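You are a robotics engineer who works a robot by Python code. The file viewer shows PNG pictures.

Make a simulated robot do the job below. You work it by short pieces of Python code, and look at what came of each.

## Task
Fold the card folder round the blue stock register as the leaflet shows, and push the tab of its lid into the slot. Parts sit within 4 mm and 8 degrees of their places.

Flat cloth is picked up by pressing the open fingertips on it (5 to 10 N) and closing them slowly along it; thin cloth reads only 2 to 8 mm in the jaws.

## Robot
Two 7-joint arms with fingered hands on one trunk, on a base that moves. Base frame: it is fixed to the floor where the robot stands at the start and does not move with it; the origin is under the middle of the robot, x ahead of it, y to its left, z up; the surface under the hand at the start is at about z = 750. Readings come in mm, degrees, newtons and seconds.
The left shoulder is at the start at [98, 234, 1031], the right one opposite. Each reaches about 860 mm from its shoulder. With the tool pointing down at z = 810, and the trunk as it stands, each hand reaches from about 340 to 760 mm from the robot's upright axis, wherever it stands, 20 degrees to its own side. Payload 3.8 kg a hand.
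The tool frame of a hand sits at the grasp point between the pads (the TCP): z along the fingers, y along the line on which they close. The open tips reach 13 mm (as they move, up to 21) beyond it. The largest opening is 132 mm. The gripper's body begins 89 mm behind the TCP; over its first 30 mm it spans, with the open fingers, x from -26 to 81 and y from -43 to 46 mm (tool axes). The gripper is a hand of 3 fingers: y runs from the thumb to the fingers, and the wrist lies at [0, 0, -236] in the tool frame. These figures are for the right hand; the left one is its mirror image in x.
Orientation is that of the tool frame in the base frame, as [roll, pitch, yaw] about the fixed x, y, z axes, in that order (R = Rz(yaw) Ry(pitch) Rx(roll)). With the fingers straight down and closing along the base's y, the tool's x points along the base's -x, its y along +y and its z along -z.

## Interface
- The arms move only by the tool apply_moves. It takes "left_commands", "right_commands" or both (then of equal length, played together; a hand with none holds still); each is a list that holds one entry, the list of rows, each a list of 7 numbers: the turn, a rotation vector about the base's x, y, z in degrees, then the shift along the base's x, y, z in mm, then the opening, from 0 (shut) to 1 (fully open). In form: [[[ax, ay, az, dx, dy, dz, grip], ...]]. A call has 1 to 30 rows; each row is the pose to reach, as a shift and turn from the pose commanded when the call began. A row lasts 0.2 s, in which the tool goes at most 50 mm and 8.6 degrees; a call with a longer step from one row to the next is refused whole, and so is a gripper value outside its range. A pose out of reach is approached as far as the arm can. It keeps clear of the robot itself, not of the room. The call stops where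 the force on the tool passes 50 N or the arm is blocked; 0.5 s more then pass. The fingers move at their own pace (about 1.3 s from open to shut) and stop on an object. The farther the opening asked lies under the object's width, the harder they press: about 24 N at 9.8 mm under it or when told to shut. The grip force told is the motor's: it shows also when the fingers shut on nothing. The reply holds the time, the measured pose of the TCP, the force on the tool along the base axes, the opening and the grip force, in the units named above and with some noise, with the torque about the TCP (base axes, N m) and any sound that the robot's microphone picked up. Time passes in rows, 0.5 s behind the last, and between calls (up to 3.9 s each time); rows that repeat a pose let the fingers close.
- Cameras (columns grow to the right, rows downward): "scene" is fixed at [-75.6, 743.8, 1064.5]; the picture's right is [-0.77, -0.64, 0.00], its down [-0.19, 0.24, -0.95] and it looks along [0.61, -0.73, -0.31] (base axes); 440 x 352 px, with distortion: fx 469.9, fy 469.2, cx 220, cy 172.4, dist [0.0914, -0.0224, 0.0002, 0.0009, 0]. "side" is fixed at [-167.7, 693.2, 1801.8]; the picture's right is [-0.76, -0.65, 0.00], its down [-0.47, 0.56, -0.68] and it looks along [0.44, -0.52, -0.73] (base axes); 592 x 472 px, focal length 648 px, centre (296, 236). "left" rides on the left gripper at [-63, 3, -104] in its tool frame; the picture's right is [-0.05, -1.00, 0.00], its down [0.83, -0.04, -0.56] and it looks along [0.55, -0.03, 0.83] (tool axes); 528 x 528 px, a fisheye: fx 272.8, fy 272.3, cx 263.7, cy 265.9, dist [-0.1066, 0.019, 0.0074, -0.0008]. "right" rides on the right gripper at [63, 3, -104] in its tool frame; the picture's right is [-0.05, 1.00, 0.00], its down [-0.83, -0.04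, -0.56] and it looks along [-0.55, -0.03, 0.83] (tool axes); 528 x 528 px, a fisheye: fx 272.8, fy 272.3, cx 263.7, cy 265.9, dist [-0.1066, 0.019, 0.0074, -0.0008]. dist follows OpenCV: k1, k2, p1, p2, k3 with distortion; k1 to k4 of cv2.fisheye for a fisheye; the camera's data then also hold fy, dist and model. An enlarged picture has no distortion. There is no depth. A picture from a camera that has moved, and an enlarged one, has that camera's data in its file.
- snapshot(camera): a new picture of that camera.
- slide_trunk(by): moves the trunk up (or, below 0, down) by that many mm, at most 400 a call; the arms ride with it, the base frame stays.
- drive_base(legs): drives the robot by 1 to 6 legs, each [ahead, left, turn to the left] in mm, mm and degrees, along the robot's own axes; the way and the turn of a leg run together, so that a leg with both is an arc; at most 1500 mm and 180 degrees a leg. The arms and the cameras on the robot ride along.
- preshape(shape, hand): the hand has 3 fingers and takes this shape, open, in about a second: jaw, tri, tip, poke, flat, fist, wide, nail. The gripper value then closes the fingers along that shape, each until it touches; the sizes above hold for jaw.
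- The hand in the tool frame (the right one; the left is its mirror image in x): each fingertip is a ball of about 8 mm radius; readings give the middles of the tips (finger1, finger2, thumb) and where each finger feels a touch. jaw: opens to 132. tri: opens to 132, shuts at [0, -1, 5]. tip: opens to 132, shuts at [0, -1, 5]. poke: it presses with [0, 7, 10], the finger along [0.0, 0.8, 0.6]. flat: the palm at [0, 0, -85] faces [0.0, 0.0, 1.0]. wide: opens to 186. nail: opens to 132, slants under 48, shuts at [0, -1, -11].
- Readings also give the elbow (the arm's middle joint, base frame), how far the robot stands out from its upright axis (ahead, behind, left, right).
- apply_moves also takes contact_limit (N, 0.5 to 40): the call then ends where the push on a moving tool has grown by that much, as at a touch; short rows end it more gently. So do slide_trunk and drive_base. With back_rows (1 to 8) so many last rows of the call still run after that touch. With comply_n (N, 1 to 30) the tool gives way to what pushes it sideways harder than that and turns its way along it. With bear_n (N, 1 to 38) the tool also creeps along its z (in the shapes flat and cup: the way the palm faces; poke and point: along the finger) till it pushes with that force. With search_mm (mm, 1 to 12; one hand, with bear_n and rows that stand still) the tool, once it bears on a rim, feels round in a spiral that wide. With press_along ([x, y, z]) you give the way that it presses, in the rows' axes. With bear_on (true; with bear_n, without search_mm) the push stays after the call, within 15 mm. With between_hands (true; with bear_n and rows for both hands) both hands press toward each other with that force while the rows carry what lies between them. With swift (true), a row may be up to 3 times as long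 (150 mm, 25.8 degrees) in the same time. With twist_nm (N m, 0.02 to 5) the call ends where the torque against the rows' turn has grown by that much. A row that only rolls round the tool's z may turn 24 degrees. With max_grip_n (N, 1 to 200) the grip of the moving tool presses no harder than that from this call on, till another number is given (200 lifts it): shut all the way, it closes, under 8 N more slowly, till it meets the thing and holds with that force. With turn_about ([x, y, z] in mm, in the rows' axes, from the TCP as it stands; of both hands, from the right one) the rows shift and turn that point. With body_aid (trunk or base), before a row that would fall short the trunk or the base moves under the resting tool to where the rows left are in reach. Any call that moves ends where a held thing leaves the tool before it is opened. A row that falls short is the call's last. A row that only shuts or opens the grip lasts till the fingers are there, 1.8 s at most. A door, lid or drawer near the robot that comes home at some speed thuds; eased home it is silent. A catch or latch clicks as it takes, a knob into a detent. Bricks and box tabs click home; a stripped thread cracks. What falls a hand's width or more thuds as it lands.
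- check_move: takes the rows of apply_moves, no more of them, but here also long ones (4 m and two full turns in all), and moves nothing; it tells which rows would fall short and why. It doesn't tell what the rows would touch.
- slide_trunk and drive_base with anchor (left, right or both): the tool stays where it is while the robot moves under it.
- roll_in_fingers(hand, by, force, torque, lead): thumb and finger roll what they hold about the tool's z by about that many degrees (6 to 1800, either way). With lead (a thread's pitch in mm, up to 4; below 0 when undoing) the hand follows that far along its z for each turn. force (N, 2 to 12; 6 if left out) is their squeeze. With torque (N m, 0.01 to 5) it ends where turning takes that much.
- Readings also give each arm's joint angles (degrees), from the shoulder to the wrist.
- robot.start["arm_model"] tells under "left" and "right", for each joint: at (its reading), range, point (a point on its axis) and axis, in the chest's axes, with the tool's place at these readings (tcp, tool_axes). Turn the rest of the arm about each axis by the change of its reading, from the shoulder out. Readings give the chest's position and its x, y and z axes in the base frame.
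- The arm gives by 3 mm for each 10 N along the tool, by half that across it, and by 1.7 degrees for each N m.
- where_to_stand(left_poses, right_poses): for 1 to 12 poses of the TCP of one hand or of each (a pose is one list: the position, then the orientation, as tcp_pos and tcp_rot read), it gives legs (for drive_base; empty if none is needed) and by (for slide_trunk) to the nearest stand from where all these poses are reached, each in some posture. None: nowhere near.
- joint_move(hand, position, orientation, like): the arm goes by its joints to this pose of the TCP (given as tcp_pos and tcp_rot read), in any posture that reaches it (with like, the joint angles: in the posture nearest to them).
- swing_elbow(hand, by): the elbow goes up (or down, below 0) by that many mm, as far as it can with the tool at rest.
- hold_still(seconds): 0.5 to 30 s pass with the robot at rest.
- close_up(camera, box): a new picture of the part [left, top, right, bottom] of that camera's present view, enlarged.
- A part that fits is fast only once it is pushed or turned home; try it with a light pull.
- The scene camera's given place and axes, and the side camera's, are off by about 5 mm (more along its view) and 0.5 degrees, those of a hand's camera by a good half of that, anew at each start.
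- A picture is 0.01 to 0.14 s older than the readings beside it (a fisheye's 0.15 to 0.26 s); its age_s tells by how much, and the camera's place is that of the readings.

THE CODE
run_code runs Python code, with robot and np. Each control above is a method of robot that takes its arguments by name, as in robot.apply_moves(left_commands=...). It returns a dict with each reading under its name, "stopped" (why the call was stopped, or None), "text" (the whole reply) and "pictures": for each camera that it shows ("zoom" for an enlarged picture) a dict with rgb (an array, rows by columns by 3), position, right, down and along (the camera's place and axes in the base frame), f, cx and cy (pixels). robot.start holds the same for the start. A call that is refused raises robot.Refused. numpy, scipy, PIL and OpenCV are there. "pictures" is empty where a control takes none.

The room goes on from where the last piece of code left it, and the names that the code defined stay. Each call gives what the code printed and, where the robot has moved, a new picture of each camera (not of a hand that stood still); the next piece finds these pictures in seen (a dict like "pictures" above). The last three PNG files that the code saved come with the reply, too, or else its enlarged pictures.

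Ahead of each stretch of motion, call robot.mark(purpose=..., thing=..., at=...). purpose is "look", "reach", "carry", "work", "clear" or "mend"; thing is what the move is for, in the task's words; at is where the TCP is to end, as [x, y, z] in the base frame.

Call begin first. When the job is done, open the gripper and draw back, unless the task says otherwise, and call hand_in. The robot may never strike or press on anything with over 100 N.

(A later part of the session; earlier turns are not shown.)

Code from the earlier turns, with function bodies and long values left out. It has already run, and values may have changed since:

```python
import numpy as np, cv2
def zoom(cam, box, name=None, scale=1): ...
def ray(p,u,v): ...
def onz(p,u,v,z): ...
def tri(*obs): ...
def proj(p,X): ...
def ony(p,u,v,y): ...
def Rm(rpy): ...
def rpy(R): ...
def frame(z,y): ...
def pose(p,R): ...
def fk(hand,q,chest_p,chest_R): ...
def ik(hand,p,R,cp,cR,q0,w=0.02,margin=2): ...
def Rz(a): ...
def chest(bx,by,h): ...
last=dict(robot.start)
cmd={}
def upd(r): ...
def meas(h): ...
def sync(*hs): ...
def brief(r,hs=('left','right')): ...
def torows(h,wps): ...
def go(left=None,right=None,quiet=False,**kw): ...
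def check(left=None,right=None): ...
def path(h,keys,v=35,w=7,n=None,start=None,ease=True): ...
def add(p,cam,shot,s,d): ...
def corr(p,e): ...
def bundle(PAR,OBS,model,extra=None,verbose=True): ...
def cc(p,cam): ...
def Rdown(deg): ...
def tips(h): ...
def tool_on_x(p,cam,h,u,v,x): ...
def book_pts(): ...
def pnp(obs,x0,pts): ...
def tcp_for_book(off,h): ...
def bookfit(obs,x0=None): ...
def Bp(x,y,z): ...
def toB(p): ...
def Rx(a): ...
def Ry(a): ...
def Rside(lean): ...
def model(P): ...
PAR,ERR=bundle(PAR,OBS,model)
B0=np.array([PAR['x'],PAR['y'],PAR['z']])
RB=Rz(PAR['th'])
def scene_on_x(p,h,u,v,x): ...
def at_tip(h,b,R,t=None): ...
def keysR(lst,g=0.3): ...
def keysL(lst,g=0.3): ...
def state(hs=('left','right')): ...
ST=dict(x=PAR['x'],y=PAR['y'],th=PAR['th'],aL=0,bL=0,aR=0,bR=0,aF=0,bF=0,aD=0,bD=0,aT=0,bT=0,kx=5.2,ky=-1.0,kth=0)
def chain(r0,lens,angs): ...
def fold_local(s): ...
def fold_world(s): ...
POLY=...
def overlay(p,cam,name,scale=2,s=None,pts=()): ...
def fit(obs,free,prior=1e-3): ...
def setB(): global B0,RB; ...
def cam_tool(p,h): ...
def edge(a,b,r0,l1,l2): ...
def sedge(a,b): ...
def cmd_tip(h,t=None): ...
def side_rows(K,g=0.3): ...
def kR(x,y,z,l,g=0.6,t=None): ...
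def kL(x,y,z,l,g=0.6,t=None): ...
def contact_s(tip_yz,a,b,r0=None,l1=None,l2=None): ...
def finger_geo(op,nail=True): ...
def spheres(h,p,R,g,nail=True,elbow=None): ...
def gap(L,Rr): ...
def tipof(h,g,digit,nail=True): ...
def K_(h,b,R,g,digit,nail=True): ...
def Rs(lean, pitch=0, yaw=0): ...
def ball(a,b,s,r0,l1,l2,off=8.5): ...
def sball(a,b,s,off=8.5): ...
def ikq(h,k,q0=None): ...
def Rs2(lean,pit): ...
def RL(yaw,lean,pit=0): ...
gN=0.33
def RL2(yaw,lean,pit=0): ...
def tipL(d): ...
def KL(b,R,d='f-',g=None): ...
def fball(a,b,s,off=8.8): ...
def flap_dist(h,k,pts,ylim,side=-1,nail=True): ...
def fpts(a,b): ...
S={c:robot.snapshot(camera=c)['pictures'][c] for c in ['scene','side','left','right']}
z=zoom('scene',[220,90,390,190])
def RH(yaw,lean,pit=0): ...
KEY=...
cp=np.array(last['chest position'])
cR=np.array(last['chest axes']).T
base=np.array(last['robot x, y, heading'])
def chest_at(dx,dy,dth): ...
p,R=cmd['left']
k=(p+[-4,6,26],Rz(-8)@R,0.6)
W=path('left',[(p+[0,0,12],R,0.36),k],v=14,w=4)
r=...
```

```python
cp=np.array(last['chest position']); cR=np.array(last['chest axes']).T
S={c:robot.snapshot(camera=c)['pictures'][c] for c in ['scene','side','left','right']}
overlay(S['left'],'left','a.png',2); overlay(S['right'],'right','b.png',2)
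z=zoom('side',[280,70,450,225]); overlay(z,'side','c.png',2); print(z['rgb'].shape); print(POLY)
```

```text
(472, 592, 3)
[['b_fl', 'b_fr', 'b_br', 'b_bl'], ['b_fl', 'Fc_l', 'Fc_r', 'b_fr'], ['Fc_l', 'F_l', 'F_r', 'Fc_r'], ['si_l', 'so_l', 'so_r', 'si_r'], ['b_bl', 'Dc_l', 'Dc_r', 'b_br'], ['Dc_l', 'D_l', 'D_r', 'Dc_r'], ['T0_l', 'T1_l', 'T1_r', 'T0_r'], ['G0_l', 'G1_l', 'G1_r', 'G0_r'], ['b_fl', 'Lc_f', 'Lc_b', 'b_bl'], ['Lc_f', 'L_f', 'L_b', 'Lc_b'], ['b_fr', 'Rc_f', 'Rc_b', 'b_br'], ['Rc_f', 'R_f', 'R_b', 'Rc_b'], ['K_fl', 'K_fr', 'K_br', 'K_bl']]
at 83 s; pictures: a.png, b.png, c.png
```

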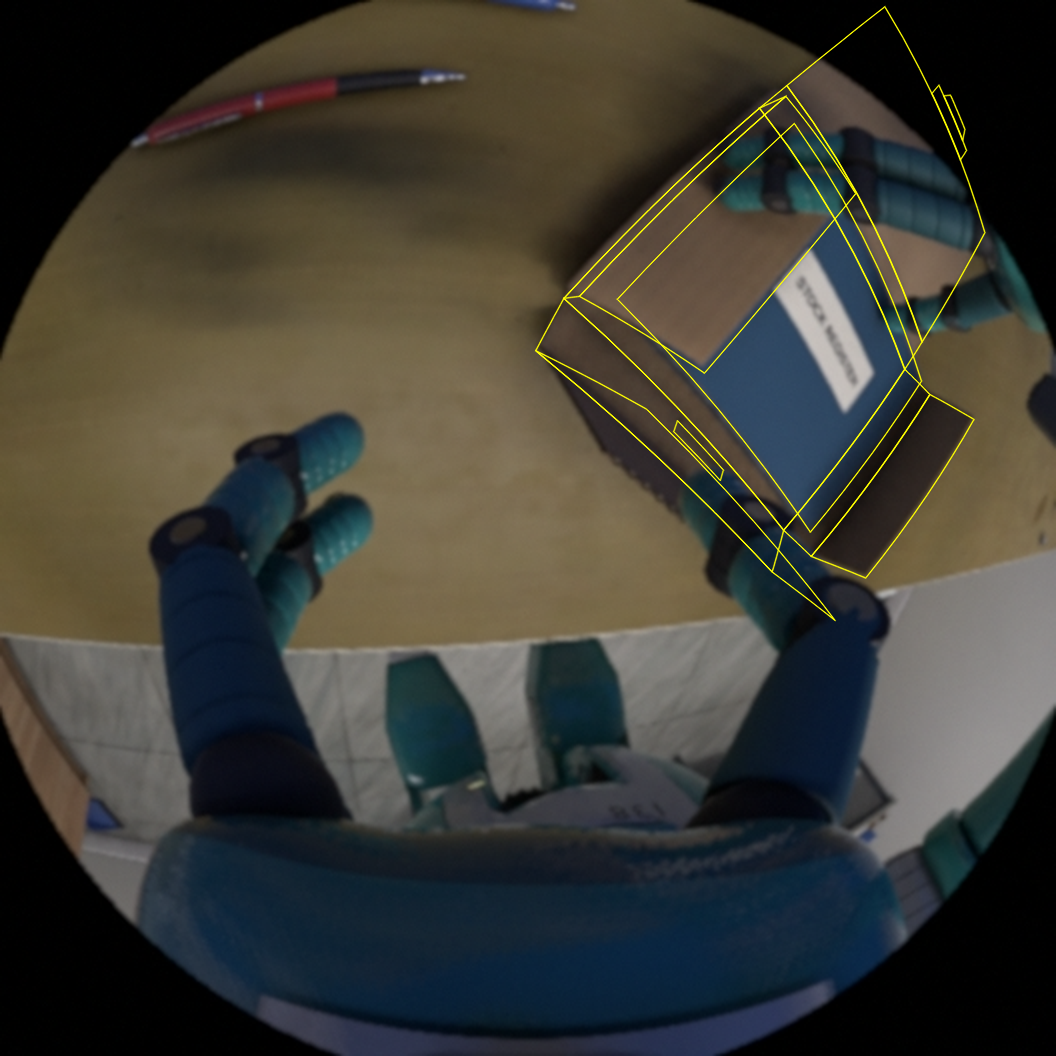

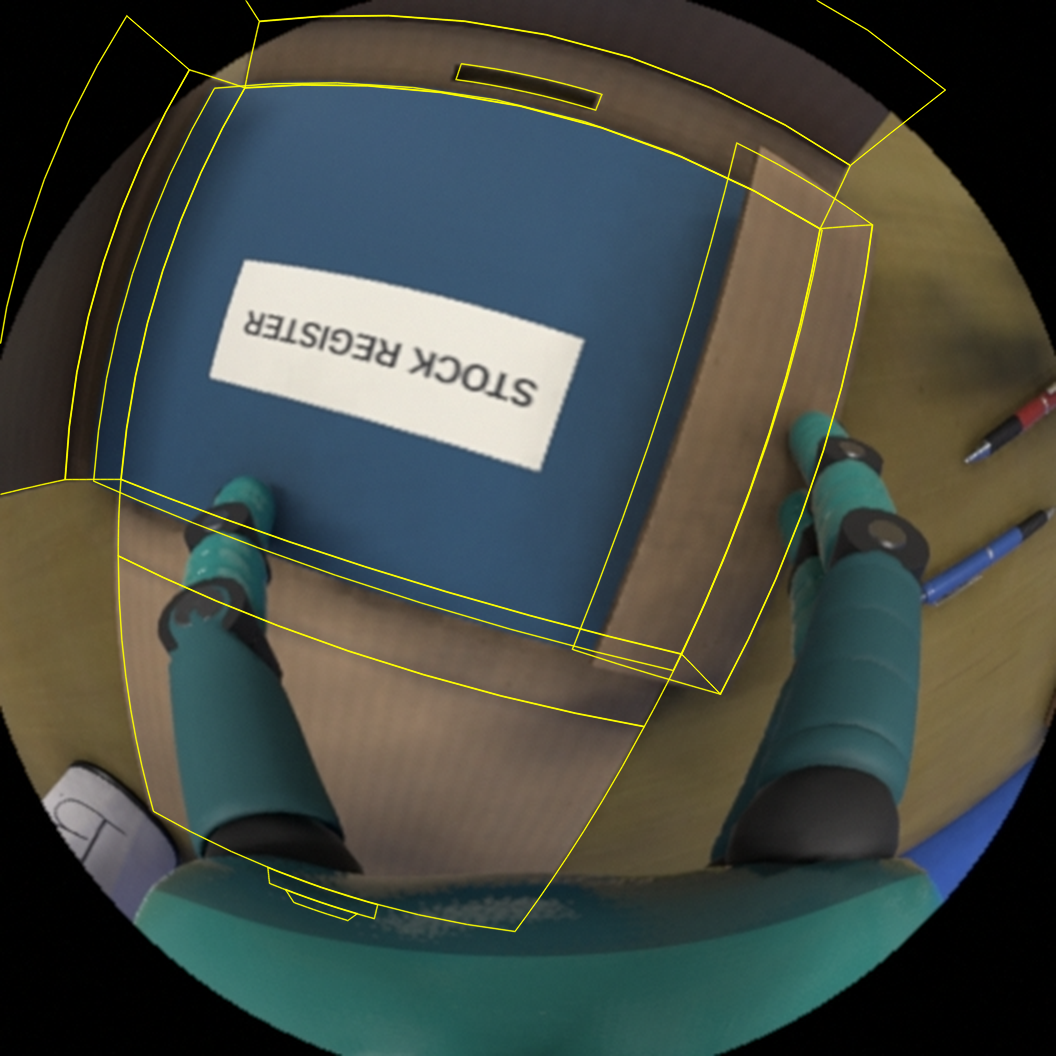

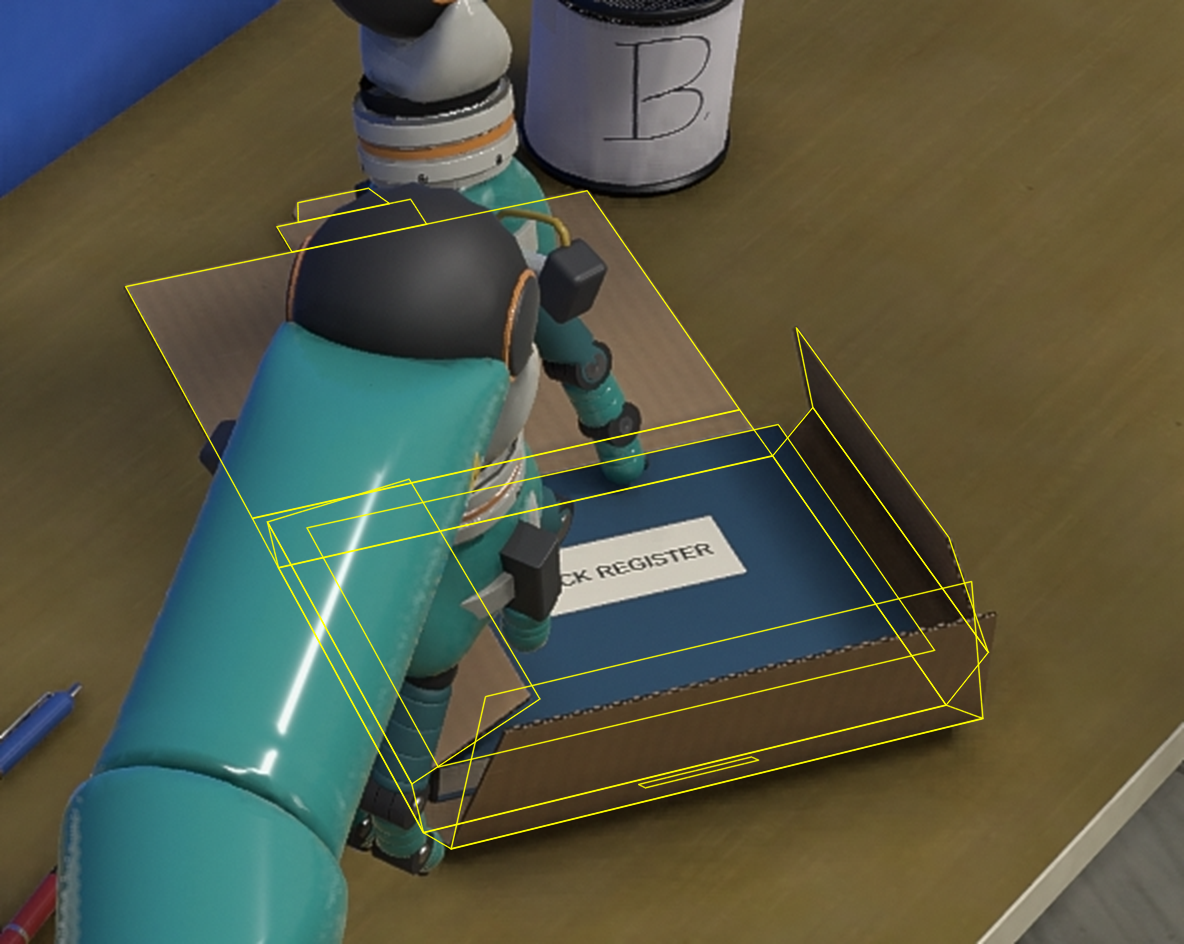

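```python
fit([(S['right'],'right',2,{'Lb_fr':(245,260),'Lb_fl':(585,339),'Lb_bl':(541,471),'Lb_br':(210,378),'L_f':(762,147),'L_b':(592,663),'so_r':(461,64),'so_l':(602,95),'si_l':(596,110),'si_r':(456,79)}),
 (z,'side',2,{'F_l':(507,730),'F_r':(997,613),'Fc_l':(451,848),'Fc_r':(983,718),'D_l':(126,287),'D_r':(587,191),'R_b':(797,328),'Rc_b':(813,408),'Lb_br':(712,516),'Lb_fr':(746,572),'L_f':(531,697)}),
 (S['left'],'left',2,{'Fc_l':(537,350),'R_b':(973,419),'R_f':(865,577),'Lb_fr':(846,412),'Lb_br':(874,373),'L_f':(700,368),'Lc_f':(572,295)})],['x','y','th','kx','ky','kth','aL','bL','aF','bF','aR','bR'])
setB(); state(); print(sedge(ST['aL'],ST['bL']), [sball(ST['aL'],ST['bL'],s).round(1) for s in (10,20,30,40)], fpts(ST['aF'],ST['bF']))
KR=(cmd['right'][0],cmd['right'][1],1.0)
for lean,pit,x in [(25,8,-45),(25,15,-45),(30,10,-45),(20,10,-45),(30,0,-45)]:
    k=K_('left',(x,92,38),RH(0,-lean,pit),0.6,'f')
    print(lean,pit,x,gap(k,KR),flap_dist('left',k,fpts(ST['aF'],ST['bF']),104))
```

```text
{'x': 469.3, 'y': -311.8, 'th': -30.4, 'kx': 4.9, 'ky': -4.2, 'kth': -0.3, 'aL': 70.6, 'bL': 88.2, 'aF': 32.7, 'bF': 46.8, 'aR': 55.5, 'bR': 54.8} rms mm 0.49 []
left tips(B) [array([-155.5,  167.3,   92.8]), array([-174.7,  152.4,   93.3]), array([-108.3,   88.2,  121.8])] F [0.4, 0.0, -0.5] T [0.01, -0.02, 0.01]
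right tips(B) [array([ -0. , 102.7,  42.2]), array([ 21.6, 112.3,  35.3]), array([ 62.2, -31. ,  34. ])] F [0.0, 0.7, 3.4] T [0.21, -0.07, 0.01]
[65.3 46.7] [array([77.7, 51. ]), array([87. , 47.4]), array([96.3, 43.8]), array([105.6,  40.1])] [(np.float64(107.24534495409199), np.float64(16.73836749976732)), (np.float64(119.57902637123468), np.float64(83.50787889128524))]
25 8 -45 (17.6, 'f_dist', 'f_dist') {'f_mid': 42.2, 'f_dist': 43.8, 'f_prox': 46.0, 'box': 53.9}
25 15 -45 (18.4, 'f_dist', 'f_dist') {'f_prox': 38.7, 'f_mid': 40.1, 'f_dist': 42.6, 'box': 43.7}
30 10 -45 (17.6, 'f_dist', 'f_dist') {'f_mid': 41.7, 'f_dist': 43.8, 'f_prox': 45.8, 'box': 50.5}
20 10 -45 (18.0, 'f_dist', 'f_dist') {'f_mid': 41.5, 'f_prox': 42.6, 'f_dist': 43.8, 'box': 50.7}
30 0 -45 (15.5, 'f_mid', 'f_dist') {'f_dist': 44.0, 'f_mid': 44.7, 'f_prox': 53.3, 'th_dist': 64.5}
at 83 s; pictures: none, as the robot has not moved
```

```python
RLh=RH(0,-25,3)
kl=[K_('left',(-85,132,88),RH(14,-22,4),0.6,'f'),K_('left',(-46,103,58),RLh,0.6,'f'),K_('left',(-45,96,45),RLh,0.6,'f'),K_('left',(-45,84,36.0),RLh,0.6,'f')]
WL=path('left',kl[:2],v=35,w=7)+path('left',kl[2:],v=7,start=kl[1],ease=False)
RRh=RH(0,15,-12)
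b0=sball(55.5,54.8,20)
p0,R0=cmd['right']
kr=[(p0+[3,-6,30],R0,1),K_('right',(42,-100,104),RH(6,8,-14),1,'th'),K_('right',(35,-133,88),RRh,1,'th'),K_('right',(35,-b0[0]-3,b0[1]+1),RRh,1,'th')]
WR=[(p0,R0,1)]*(len(WL)-1)+path('right',kr,v=32,w=7)
print(len(WL),len(WR),b0)
def sflap(h,k,a,b,sg):
    Cc,rr,nn=spheres(h,*k); Cb=(Cc-B0)@RB; pts=chain(PAR['b'],[PAR['sw'],PAR['sf']],[a,b])[1:]
    P=np.c_[sg*Cb[:,1],Cb[:,2]]; A,Bq=np.array(pts[0]),np.array(pts[1]); d=Bq-A
    t=np.clip((P-A)@d/(d@d),0,1); D=np.hypot(np.linalg.norm(P-A-np.outer(t,d),axis=1),np.maximum(np.abs(Cb[:,0])-75,0))-rr-0.8
    return round(float(D.min()),1),nn[int(D.argmin())]
for i in range(len(WR)):
    l=WL[min(i,len(WL)-1)]; r_=WR[i]
    print(i,toB(l[0]+l[1]@tipof('left',0.6,'f')).round(0),toB(r_[0]+r_[1]@tipof('right',1,'th')).round(0),gap(l,r_),list(flap_dist('left',l,fpts(ST['aF'],ST['bF']),104).items())[0],sflap('right',r_,55.5,54.8,-1))
check(left=WL,right=WR);
```

```text
12 19 [120.6  61.2]
0 [-156.  158.   93.] [ 63. -30.  33.] (99.7, 'th_mid', 'cam') ('th_dist', 32.0) (68.0, 'th_mid')
1 [-134.  153.   92.] [ 63. -30.  33.] (84.6, 'th_mid', 'cam') ('th_dist', 39.3) (68.0, 'th_mid')
2 [-112.  145.   90.] [ 63. -30.  33.] (70.3, 'th_mid', 'cam') ('f_dist', 28.1) (68.0, 'th_mid')
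3 [-92. 136.  89.] [ 63. -30.  33.] (57.5, 'th_mid', 'cam') ('f_dist', 23.7) (68.0, 'th_mid')
4 [-72. 124.  83.] [ 63. -30.  33.] (46.5, 'th_mid', 'cam') ('f_dist', 29.8) (68.0, 'th_mid')
5 [-54. 110.  66.] [ 63. -30.  33.] (29.3, 'f_dist', 'f_mid') ('f_dist', 40.8) (68.0, 'th_mid')
6 [-46. 103.  58.] [ 63. -30.  33.] (20.0, 'f_dist', 'f_dist') ('f_dist', 46.5) (68.0, 'th_mid')
7 [-46. 101.  52.] [ 63. -30.  33.] (18.0, 'f_dist', 'f_dist') ('f_dist', 46.0) (68.0, 'th_mid')
8 [-45.  98.  47.] [ 63. -30.  33.] (17.0, 'f_dist', 'f_dist') ('f_dist', 45.4) (68.0, 'th_mid')
9 [-45.  94.  43.] [ 63. -30.  33.] (16.9, 'f_dist', 'f_dist') ('f_dist', 44.9) (68.0, 'th_mid')
10 [-45.  89.  39.] [ 63. -30.  33.] (14.9, 'cam', 'palm') ('f_mid', 44.0) (68.0, 'th_mid')
11 [-45.  84.  36.] [ 65. -31.  44.] (10.4, 'cam', 'f_prox') ('f_mid', 43.3) (65.6, 'th_mid')
12 [-45.  84.  36.] [ 67. -37.  67.] (1.4, 'cam', 'f_prox') ('f_mid', 43.3) (59.5, 'th_mid')
13 [-45.  84.  36.] [ 59. -57.  87.] (-0.9, 'cam', 'f_mid') ('f_mid', 43.3) (40.4, 'th_dist')
14 [-45.  84.  36.] [ 48. -84. 102.] (6.9, 'cam', 'f_mid') ('f_mid', 43.3) (23.3, 'th_dist')
15 [-45.  84.  36.] [  40. -108.  102.] (29.3, 'cam', 'f_mid') ('f_mid', 43.3) (15.3, 'th_dist')
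16 [-45.  84.  36.] [  37. -131.   92.] (56.1, 'cam', 'f_mid') ('f_mid', 43.3) (19.9, 'th_dist')
17 [-45.  84.  36.] [  35. -130.   75.] (59.1, 'cam', 'f_mid') ('f_mid', 43.3) (12.0, 'th_dist')
18 [-45.  84.  36.] [  35. -124.   62.] (57.6, 'cam', 'f_mid') ('f_mid', 43.3) (2.1, 'th_dist')
every row is in reach
left fingertips at the last pose, as now bent (base frame): [[483.0, -223.0, 787.0], [463.0, -210.0, 786.0], [427.0, -290.0, 828.0]]
right fingertips at the last pose, as now bent (base frame): [[506.0, -310.0, 851.0], [526.0, -321.0, 846.0], [436.0, -436.0, 813.0]]
at 83 s; pictures: scene, side
```

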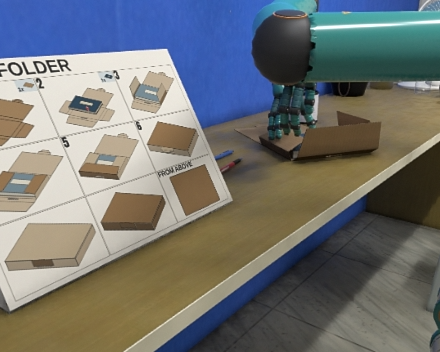

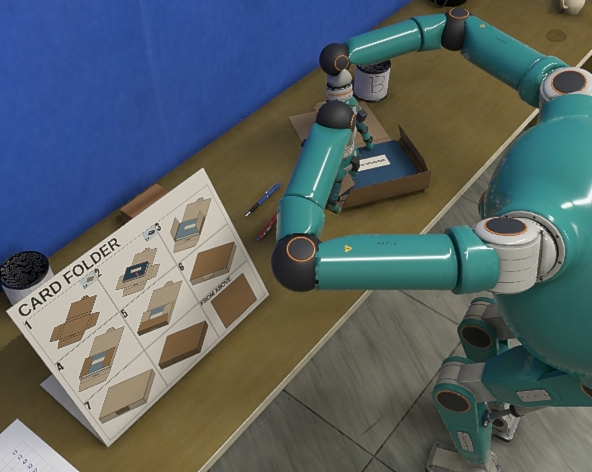

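```python
RLh=RH(0,-26,15)
kl=[K_('left',(-85,132,90),RH(14,-22,10),0.6,'f'),K_('left',(-42,103,60),RLh,0.6,'f'),K_('left',(-41,96,48),RLh,0.6,'f'),K_('left',(-41,84,38.8),RLh,0.6,'f')]
WL=path('left',kl[:2],v=35,w=7)+path('left',kl[2:],v=7,start=kl[1],ease=False)
kr=[K_('right',(62,-48,58),RH(14,0,-17),1,'th'),K_('right',(45,-98,103),RH(5,8,-14),1,'th'),K_('right',(35,-133,88),RRh,1,'th'),K_('right',(35,-b0[0]-3,b0[1]+1),RRh,1,'th')]
WR=[(p0,R0,1)]*(len(WL)-1)+path('right',kr,v=30,w=7)
for i in range(len(WR)):
    l=WL[min(i,len(WL)-1)]; r_=WR[i]
    print(i,toB(l[0]+l[1]@tipof('left',0.6,'f+')).round(0),toB(r_[0]+r_[1]@tipof('right',1,'th')).round(0),toB(r_[0]+r_[1]@tipof('right',1,'f-')).round(0),gap(l,r_),list(flap_dist('left',l,fpts(ST['aF'],ST['bF']),104).items())[0],sflap('right',r_,55.5,54.8,-1))
KD=K_('right',(44,-80,34),RH(0,0,-13),1,'th'); print('double hold gap',gap(WL[-1],KD))
```

```text
0 [-168.  151.   93.] [ 63. -30.  33.] [ 21. 113.  36.] (101.4, 'th_mid', 'cam') ('th_dist', 31.5) (68.0, 'th_mid')
1 [-150.  148.   91.] [ 63. -30.  33.] [ 21. 113.  36.] (89.2, 'th_mid', 'cam') ('th_dist', 37.3) (68.0, 'th_mid')
2 [-131.  142.   90.] [ 63. -30.  33.] [ 21. 113.  36.] (77.4, 'th_mid', 'cam') ('f_dist', 31.2) (68.0, 'th_mid')
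3 [-112.  136.   89.] [ 63. -30.  33.] [ 21. 113.  36.] (66.9, 'th_mid', 'cam') ('f_dist', 23.8) (68.0, 'th_mid')
4 [-94. 128.  88.] [ 63. -30.  33.] [ 21. 113.  36.] (57.8, 'th_mid', 'cam') ('f_dist', 25.9) (68.0, 'th_mid')
5 [-76. 118.  78.] [ 63. -30.  33.] [ 21. 113.  36.] (44.9, 'f_dist', 'f_mid') ('f_dist', 34.6) (68.0, 'th_mid')
6 [-60. 107.  63.] [ 63. -30.  33.] [ 21. 113.  36.] (24.3, 'f_dist', 'f_mid') ('f_mid', 45.1) (68.0, 'th_mid')
7 [-54. 103.  57.] [ 63. -30.  33.] [ 21. 113.  36.] (18.0, 'f_dist', 'f_dist') ('f_mid', 49.0) (68.0, 'th_mid')
8 [-53. 101.  51.] [ 63. -30.  33.] [ 21. 113.  36.] (16.0, 'f_dist', 'f_dist') ('f_mid', 47.9) (68.0, 'th_mid')
9 [-53.  97.  47.] [ 63. -30.  33.] [ 21. 113.  36.] (14.7, 'f_dist', 'f_dist') ('f_mid', 46.7) (68.0, 'th_mid')
10 [-52.  94.  42.] [ 63. -30.  33.] [ 21. 113.  36.] (14.5, 'f_dist', 'f_dist') ('f_mid', 45.7) (68.0, 'th_mid')
11 [-52.  89.  39.] [ 63. -30.  33.] [ 21. 113.  36.] (15.7, 'f_dist', 'f_dist') ('f_prox', 43.0) (68.0, 'th_mid')
12 [-53.  84.  36.] [ 63. -38.  43.] [ 28. 107.  43.] (21.3, 'f_mid', 'f_dist') ('f_prox', 40.7) (58.8, 'th_mid')
13 [-53.  84.  36.] [ 62. -55.  66.] [41. 93. 65.] (36.0, 'f_mid', 'f_dist') ('f_prox', 40.7) (41.6, 'th_mid')
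14 [-53.  84.  36.] [ 55. -74.  91.] [46. 75. 98.] (32.4, 'cam', 'f_mid') ('f_prox', 40.7) (25.0, 'th_dist')
15 [-53.  84.  36.] [ 46. -96. 103.] [ 48.  52. 119.] (35.4, 'cam', 'f_mid') ('f_prox', 40.7) (18.3, 'th_dist')
16 [-53.  84.  36.] [  38. -126.   94.] [ 52.  20. 123.] (62.9, 'cam', 'f_mid') ('f_prox', 40.7) (17.2, 'th_dist')
17 [-53.  84.  36.] [  35. -131.   77.] [ 55.  13. 112.] (71.5, 'th_mid', 'f_dist') ('f_prox', 40.7) (14.0, 'th_dist')
18 [-53.  84.  36.] [  35. -124.   62.] [55. 20. 97.] (71.7, 'th_mid', 'f_dist') ('f_prox', 40.7) (2.1, 'th_dist')
double hold gap (46.8, 'f_dist', 'f_dist')
at 83 s; pictures: none, as the robot has not moved
```

```python
def KRs(a,b,s,off=8.8,R=None,x=35):
    q=sball(a,b,s,off); return K_('right',(x,-q[0],q[1]),RRh if R is None else R,1,'th')
kf=[KRs(70,60,22),KRs(85,68,25),KRs(93,78,28),KRs(95,86,29,8.3,RH(0,12,-12),37)]
WR2=WR+path('right',kf,n=9,start=WR[-1])
for k in WR2[-9:]: print(toB(k[0]+k[1]@tipof('right',1,'th')).round(1),gap(WL[-1],k))
robot.mark(purpose='mend',thing='side flaps of the card folder',at=WR2[-1][0].tolist())
r=go(left=WL,right=WR2); state()
overlay(r['pictures']['right'],'right','a.png',2); overlay(r['pictures']['left'],'left','b.png',2)
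```

```text
[  35.  -120.6   62.1] (70.5, 'cam', 'f_mid')
[  35.  -112.6   61.1] (65.1, 'cam', 'f_mid')
[  35.  -104.2   59.2] (60.3, 'cam', 'f_mid')
[ 35. -96.  56.] (57.0, 'cam', 'f_mid')
[ 35.  -88.6  51.1] (56.0, 'cam', 'f_mid')
[ 34.9 -82.7  44.3] (57.5, 'cam', 'f_mid')
[ 35.5 -79.8  38.7] (55.4, 'f_dist', 'f_dist')
[ 36.6 -78.8  35.7] (52.1, 'f_dist', 'f_dist')
[ 37.  -78.8  34.9] (51.2, 'f_dist', 'f_dist')
t 89.3 stopped: None
  left [449.4, -250.9, 814.3] [-154.3, 15.2, 149.8] F [0.1, 0.1, 0.6] open 79.9 gf 0.1 tips [[-12.4, 47.4, 6.3], [12.1, 46.5, 5.5], [0.0, -48.3, 4.0]] q [100.8, 41.8, -57.4, 100.4, -86.9, 75.3, -59.4]
  right [500.4, -337.5, 804.4] [168.3, -12.2, 149.5] F [-1.5, 0.1, 2.2] open 130.2 gf 0.0 tips [[12.2, 72.6, 5.9], [-12.0, 73.9, 5.1], [1.0, -74.6, 3.5]] q [105.1, 77.4, -71.6, 110.7, 103.1, -71.6, 10.4]
  | left_touch: [-, [16.0, 50.4, 13.7], -]
  | right_touch: [-, -, [-5.6, -82.6, 9.5]]
  | left joints allow a turn about the tool's z of: [110.0, -230.0]
  | right joints allow a turn about the tool's z of: [160.0, -180.0]
left tips(B) [array([-29.3,  82.5,  41.2]), array([-53.2,  82. ,  35.9]), array([-52.4,  -2.8,  80. ])] F [0.1, 0.1, 0.6] T [0.01, -0.01, -0.04]
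right tips(B) [array([29.9, 65.9, 64.7]), array([53.8, 67. , 60.6]), array([ 34.8, -78.7,  35.5])] F [-1.5, 0.1, 2.2] T [-0.13, 0.08, -0.09]
Traceback (most recent call last):
  File "code89", line 9, in <module>
    overlay(r['pictures']['right'],'right','a.png',2); overlay(r['pictures']['left'],'left','b.png',2)
            ~~~~~~~~~~~~~^^^^^^^^^
KeyError: 'right'
at 89 s; pictures: scene, right, left, side
```

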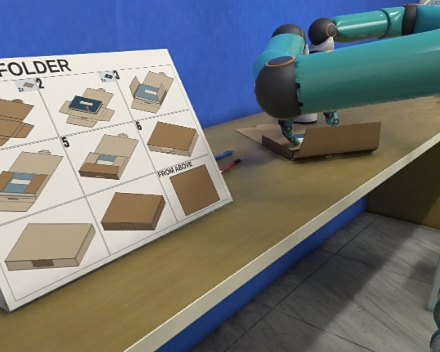

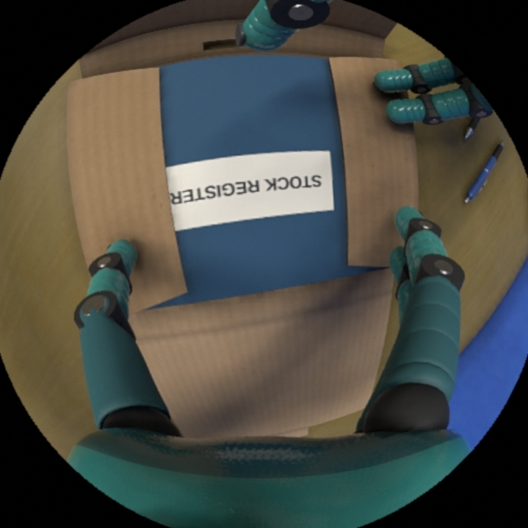

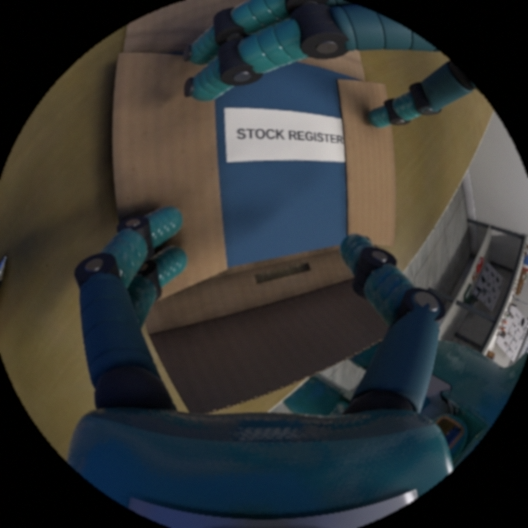

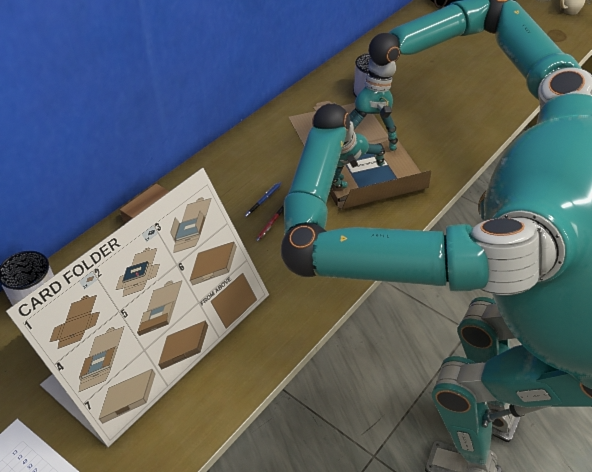

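```python
ST.update(aL=90,bL=90,aR=95,bR=86)
S=dict(seen)
def ov(p,cam,name,scale=2):
    W=fold_world(ST); overlay(p,cam,name,scale,pts=[W[k] for k in W if k.startswith('Lb_')])
ov(S['right'],'right','a.png'); ov(S['left'],'left','b.png')
```

```text
at 89 s; pictures: a.png, b.png
```

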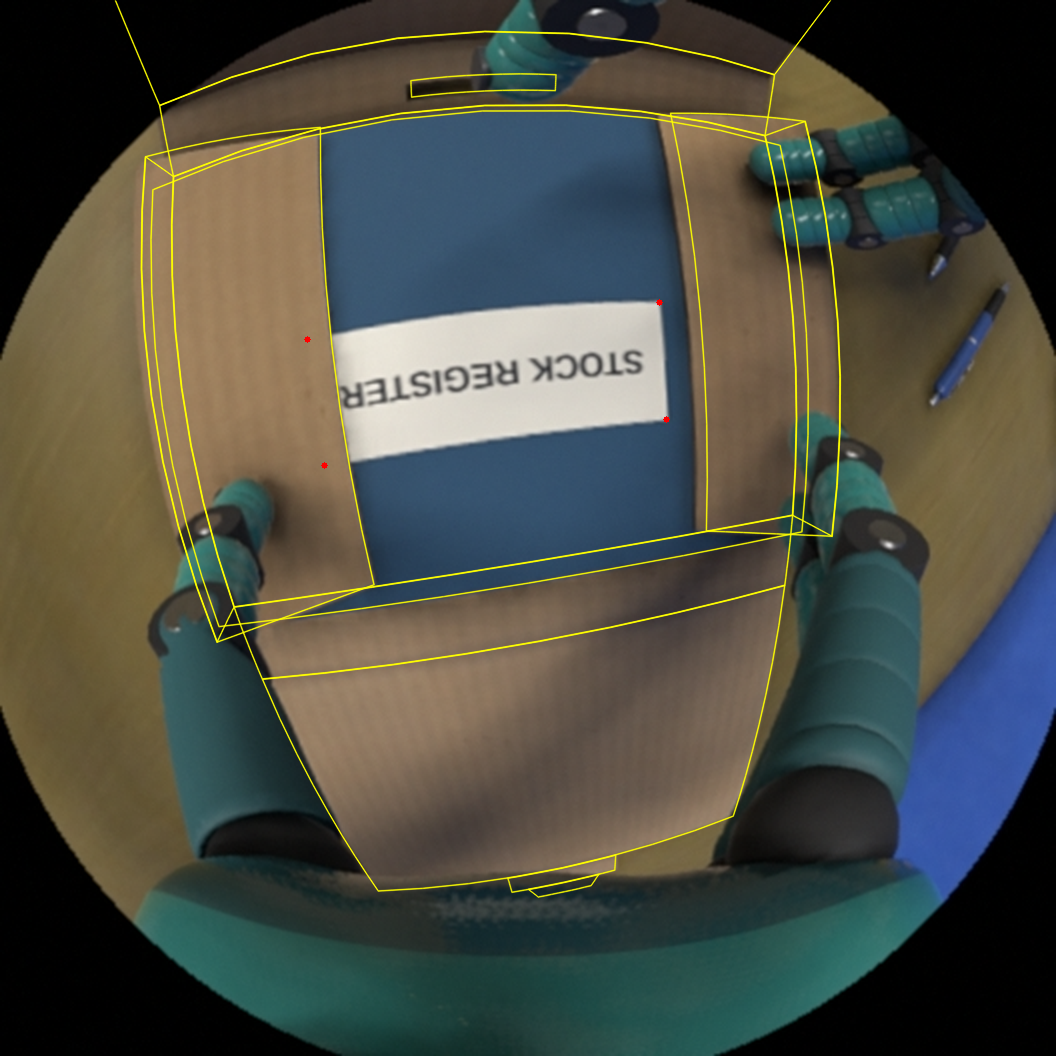

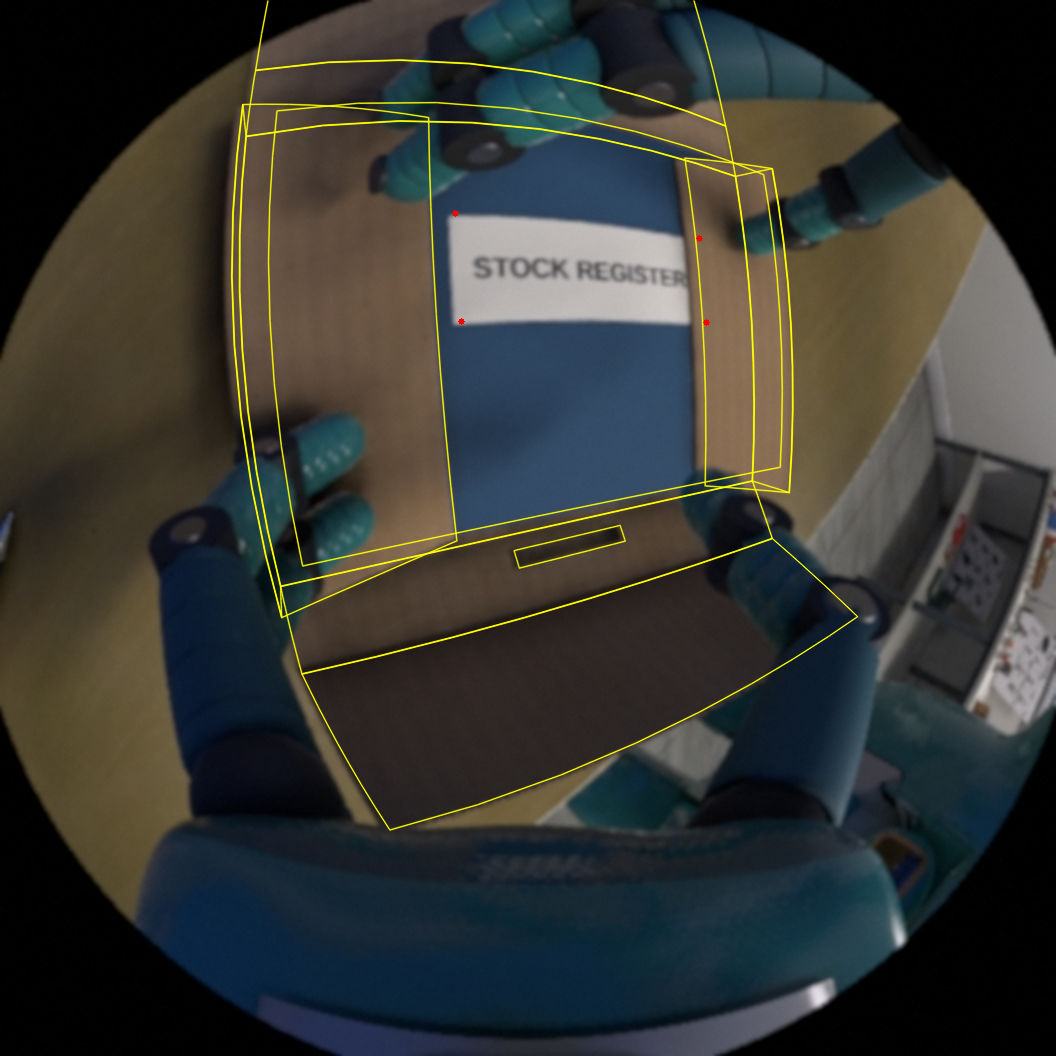

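```python
fit([(S['right'],'right',2,{'L_f':(659,117),'L_b':(697,531),'R_f':(321,128),'R_b':(374,585),'Lb_fl':(661,300),'Lb_bl':(668,419),'Rc_f':(141,160),'Fc_l':(775,74),'Fc_r':(161,105),'D_l':(733,816),'D_r':(378,890)}),
     (S['left'],'left',2,{'Lb_bl':(448,215),'Lb_fl':(453,325),'R_b':(676,157),'Rc_b':(773,168),'Lc_b':(238,107),'L_f':(455,533),'Fc_l':(300,674),'Fc_r':(772,538),'F_l':(384,829)})],['x','y','th','kx','ky','kth','aL','bL','aR','bR'])
print(contact_s((82,35.9),ST['aL'],ST['bL']),contact_s((78.7,35.5),ST['aR'],ST['bR']))
```

```text
{'x': 469.9, 'y': -311.6, 'th': -30.4, 'kx': 3.7, 'ky': -3.1, 'kth': -0.6, 'aL': 92.5, 'bL': 91.8, 'aR': 93.6, 'bR': 90.3} rms mm 0.78 [('R_b', [1.6, 0.6]), ('Lc_b', [2.1, -1.3])]
(np.float64(31.657413439094622), np.float64(10.78124234192999)) (np.float64(28.763297992085942), np.float64(10.404300297447229))
at 89 s; pictures: none, as the robot has not moved
```

```python
setB()
p,R=cmd['right']; t=toB(p+R@tipof('right',1,'th')); print(t)
k1=(p+RB@[0,0.8,-3.2],R,1); k2=(p+RB@[0,7.0,-3.6],R,1)
W=path('right',[k1,k2],n=6)
robot.mark(purpose='mend',thing='blue stock register in the card folder',at=k2[0].tolist())
r=go(right=W); state()
```

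```text
[ 36.5 -79.3  34.9]
t 91.0 stopped: None
  right [503.8, -334.1, 802.3] [168.9, -12.1, 149.5] F [-0.7, -1.8, 5.0] open 131.4 gf 0.1 tips [[12.2, 72.6, 5.9], [-12.0, 73.9, 5.1], [-0.3, -77.2, 1.7]] q [105.4, 76.0, -71.7, 109.5, 102.8, -72.4, 10.6]
  | left_touch: [-, [16.0, 49.3, 14.1], -]
  | right_touch: [-, -, [-4.8, -85.7, 7.9]]
  | right joints allow a turn about the tool's z of: [160.0, -180.0]
left tips(B) [array([-29.8,  81.9,  41.3]), array([-53.6,  83.4,  36. ]), array([-52.9,  -3.4,  80.1])] F [-0.1, 0.0, 2.4] T [0.05, -0.01, 0.02]
right tips(B) [array([30.6, 70.1, 61.9]), array([54.5, 71.2, 57.8]), array([ 37.3, -77.7,  35.1])] F [-0.7, -1.8, 5.0] T [-0.43, 0.23, 0.01]
at 91 s; pictures: scene, right, side
```

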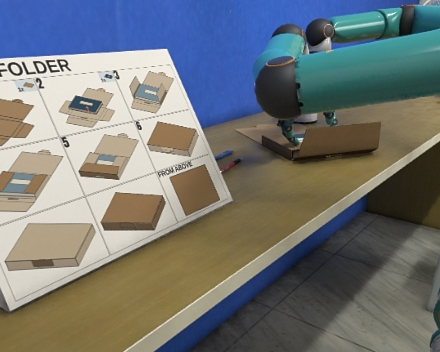

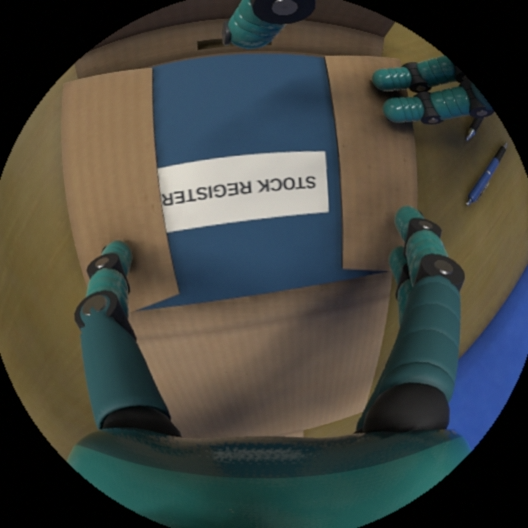

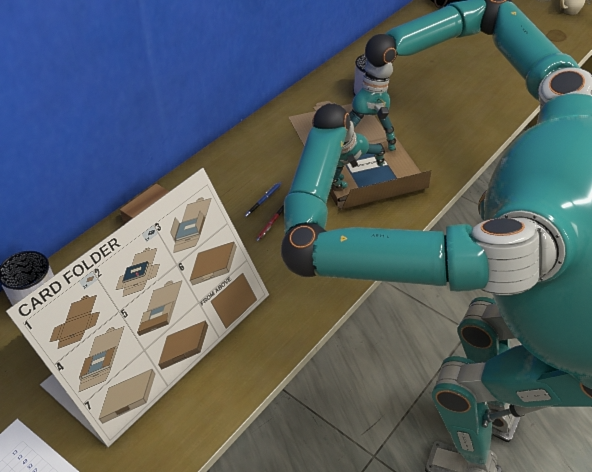

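```python
S={c:robot.snapshot(camera=c)['pictures'][c] for c in ['left','right']}
ST.update(aR=104,bR=81,ky=0,kx=4.5,kth=0)
ov(S['right'],'right','a.png'); ov(S['left'],'left','b.png')
```

```text
at 91 s; pictures: a.png, b.png
```

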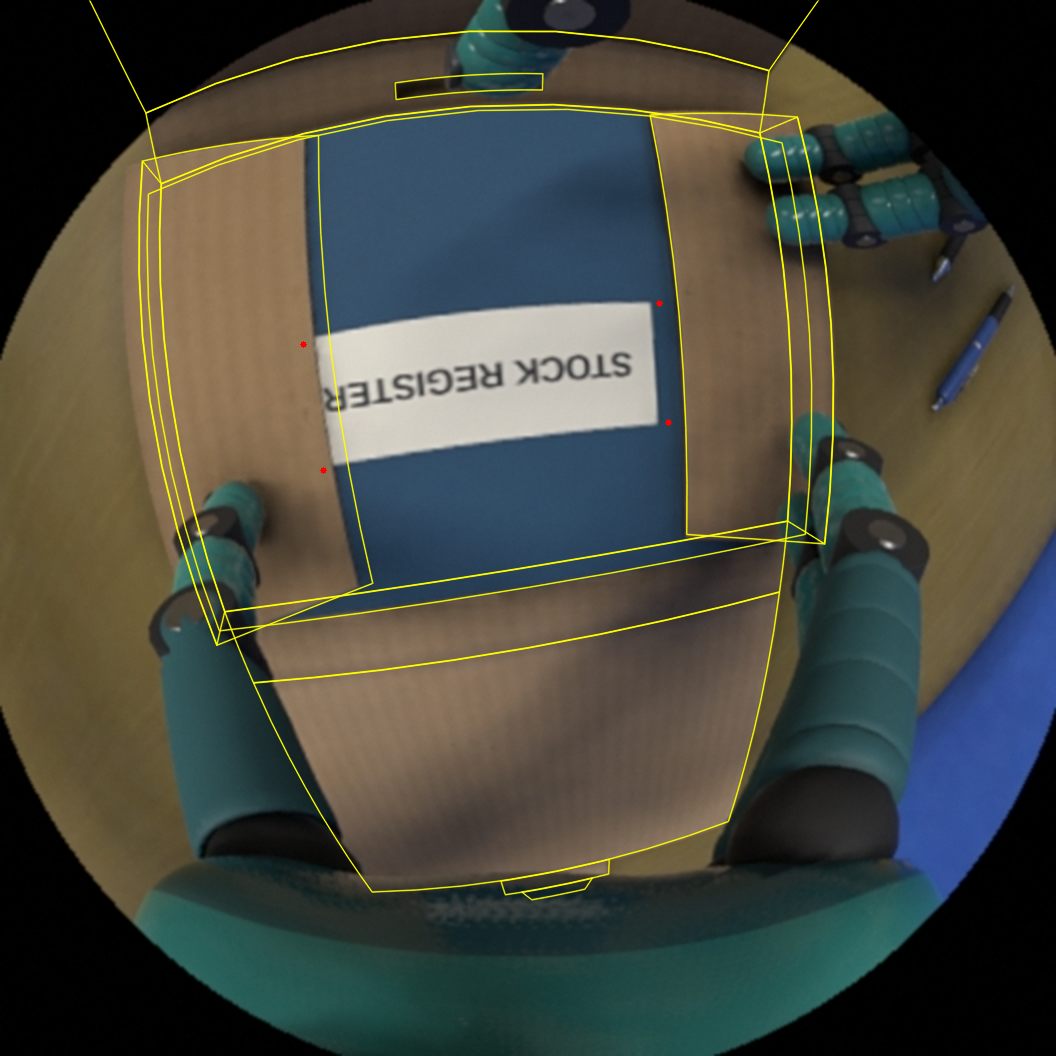

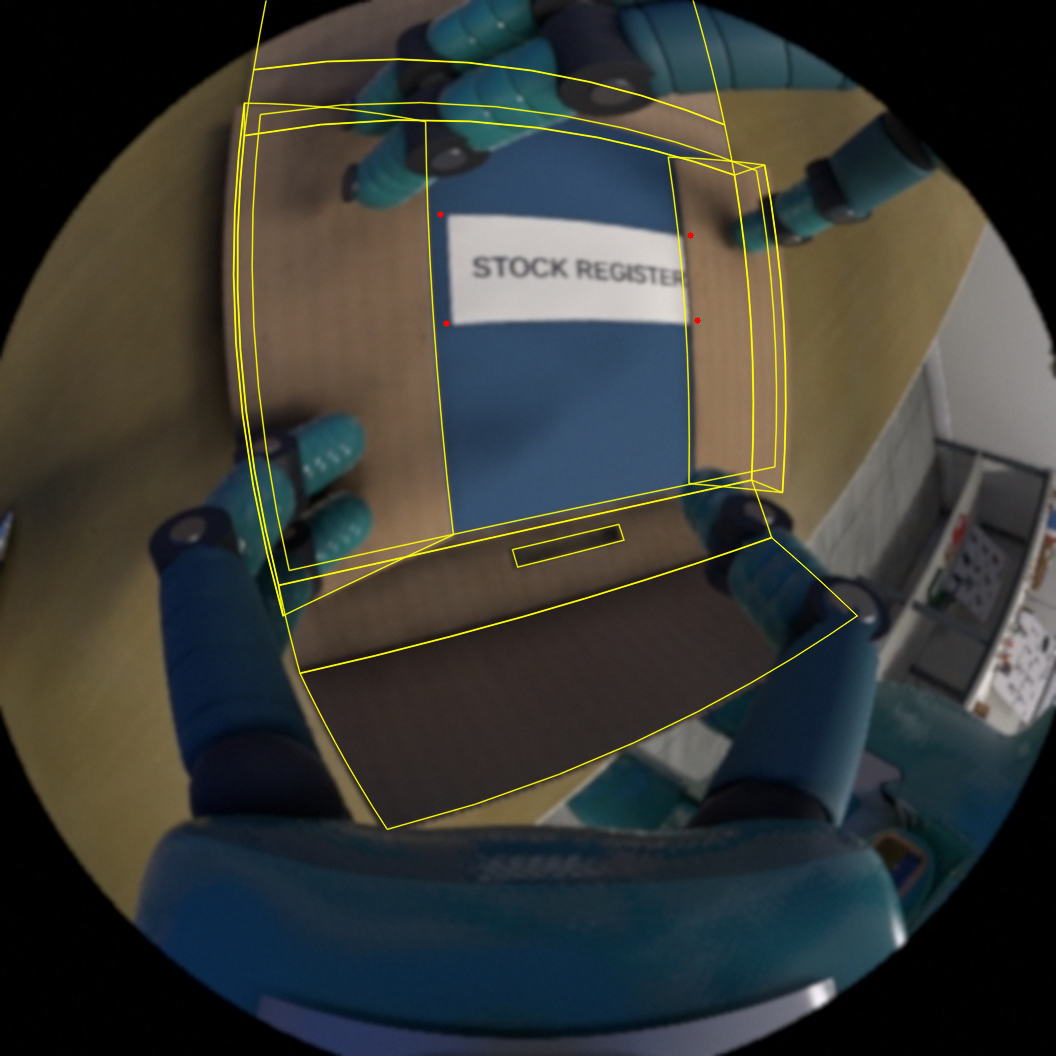

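```python
p,R=cmd['right']; t=toB(p+R@tipof('right',1,'th')); print(t)
k2=K_('right',t+[0,7,0],RH(0,6,-12),1,'th')
W=path('right',[k2],n=5)
robot.mark(purpose='mend',thing='blue stock register in the card folder',at=k2[0].tolist())
r=go(right=W); state()
S={c:robot.snapshot(camera=c)['pictures'][c] for c in ['left','right']}
ov(S['right'],'right','a.png'); ov(S['left'],'left','b.png')
```

```text
[ 36.5 -72.3  31.3]
t 92.5 stopped: None
  right [507.9, -325.0, 795.2] [174.3, -12.0, 149.4] F [-0.8, 1.3, 3.3] open 129.8 gf 0.0 tips [[12.2, 72.6, 5.9], [-12.0, 73.9, 5.1], [-0.2, -74.5, 4.0]] q [107.4, 70.3, -73.3, 103.9, 103.2, -77.9, 10.5]
  | left_touch: [-, [16.1, 49.7, 14.1], -]
  | right_touch: [-, -, [-5.1, -81.7, 10.7]]
  | right joints allow a turn about the tool's z of: [160.0, -180.0]
left tips(B) [array([-29.8,  82.1,  41.3]), array([-53.6,  83.7,  36. ]), array([-52.9,  -3.2,  80.1])] F [-0.6, 0.1, 0.3] T [0.03, -0.04, 0.01]
right tips(B) [array([28.2, 80.5, 48. ]), array([52.1, 81.6, 43.9]), array([ 37.1, -66.1,  33. ])] F [-0.8, 1.3, 3.3] T [-0.26, 0.2, -0.08]
at 92 s; pictures: scene, right, side, a.png, b.png
```

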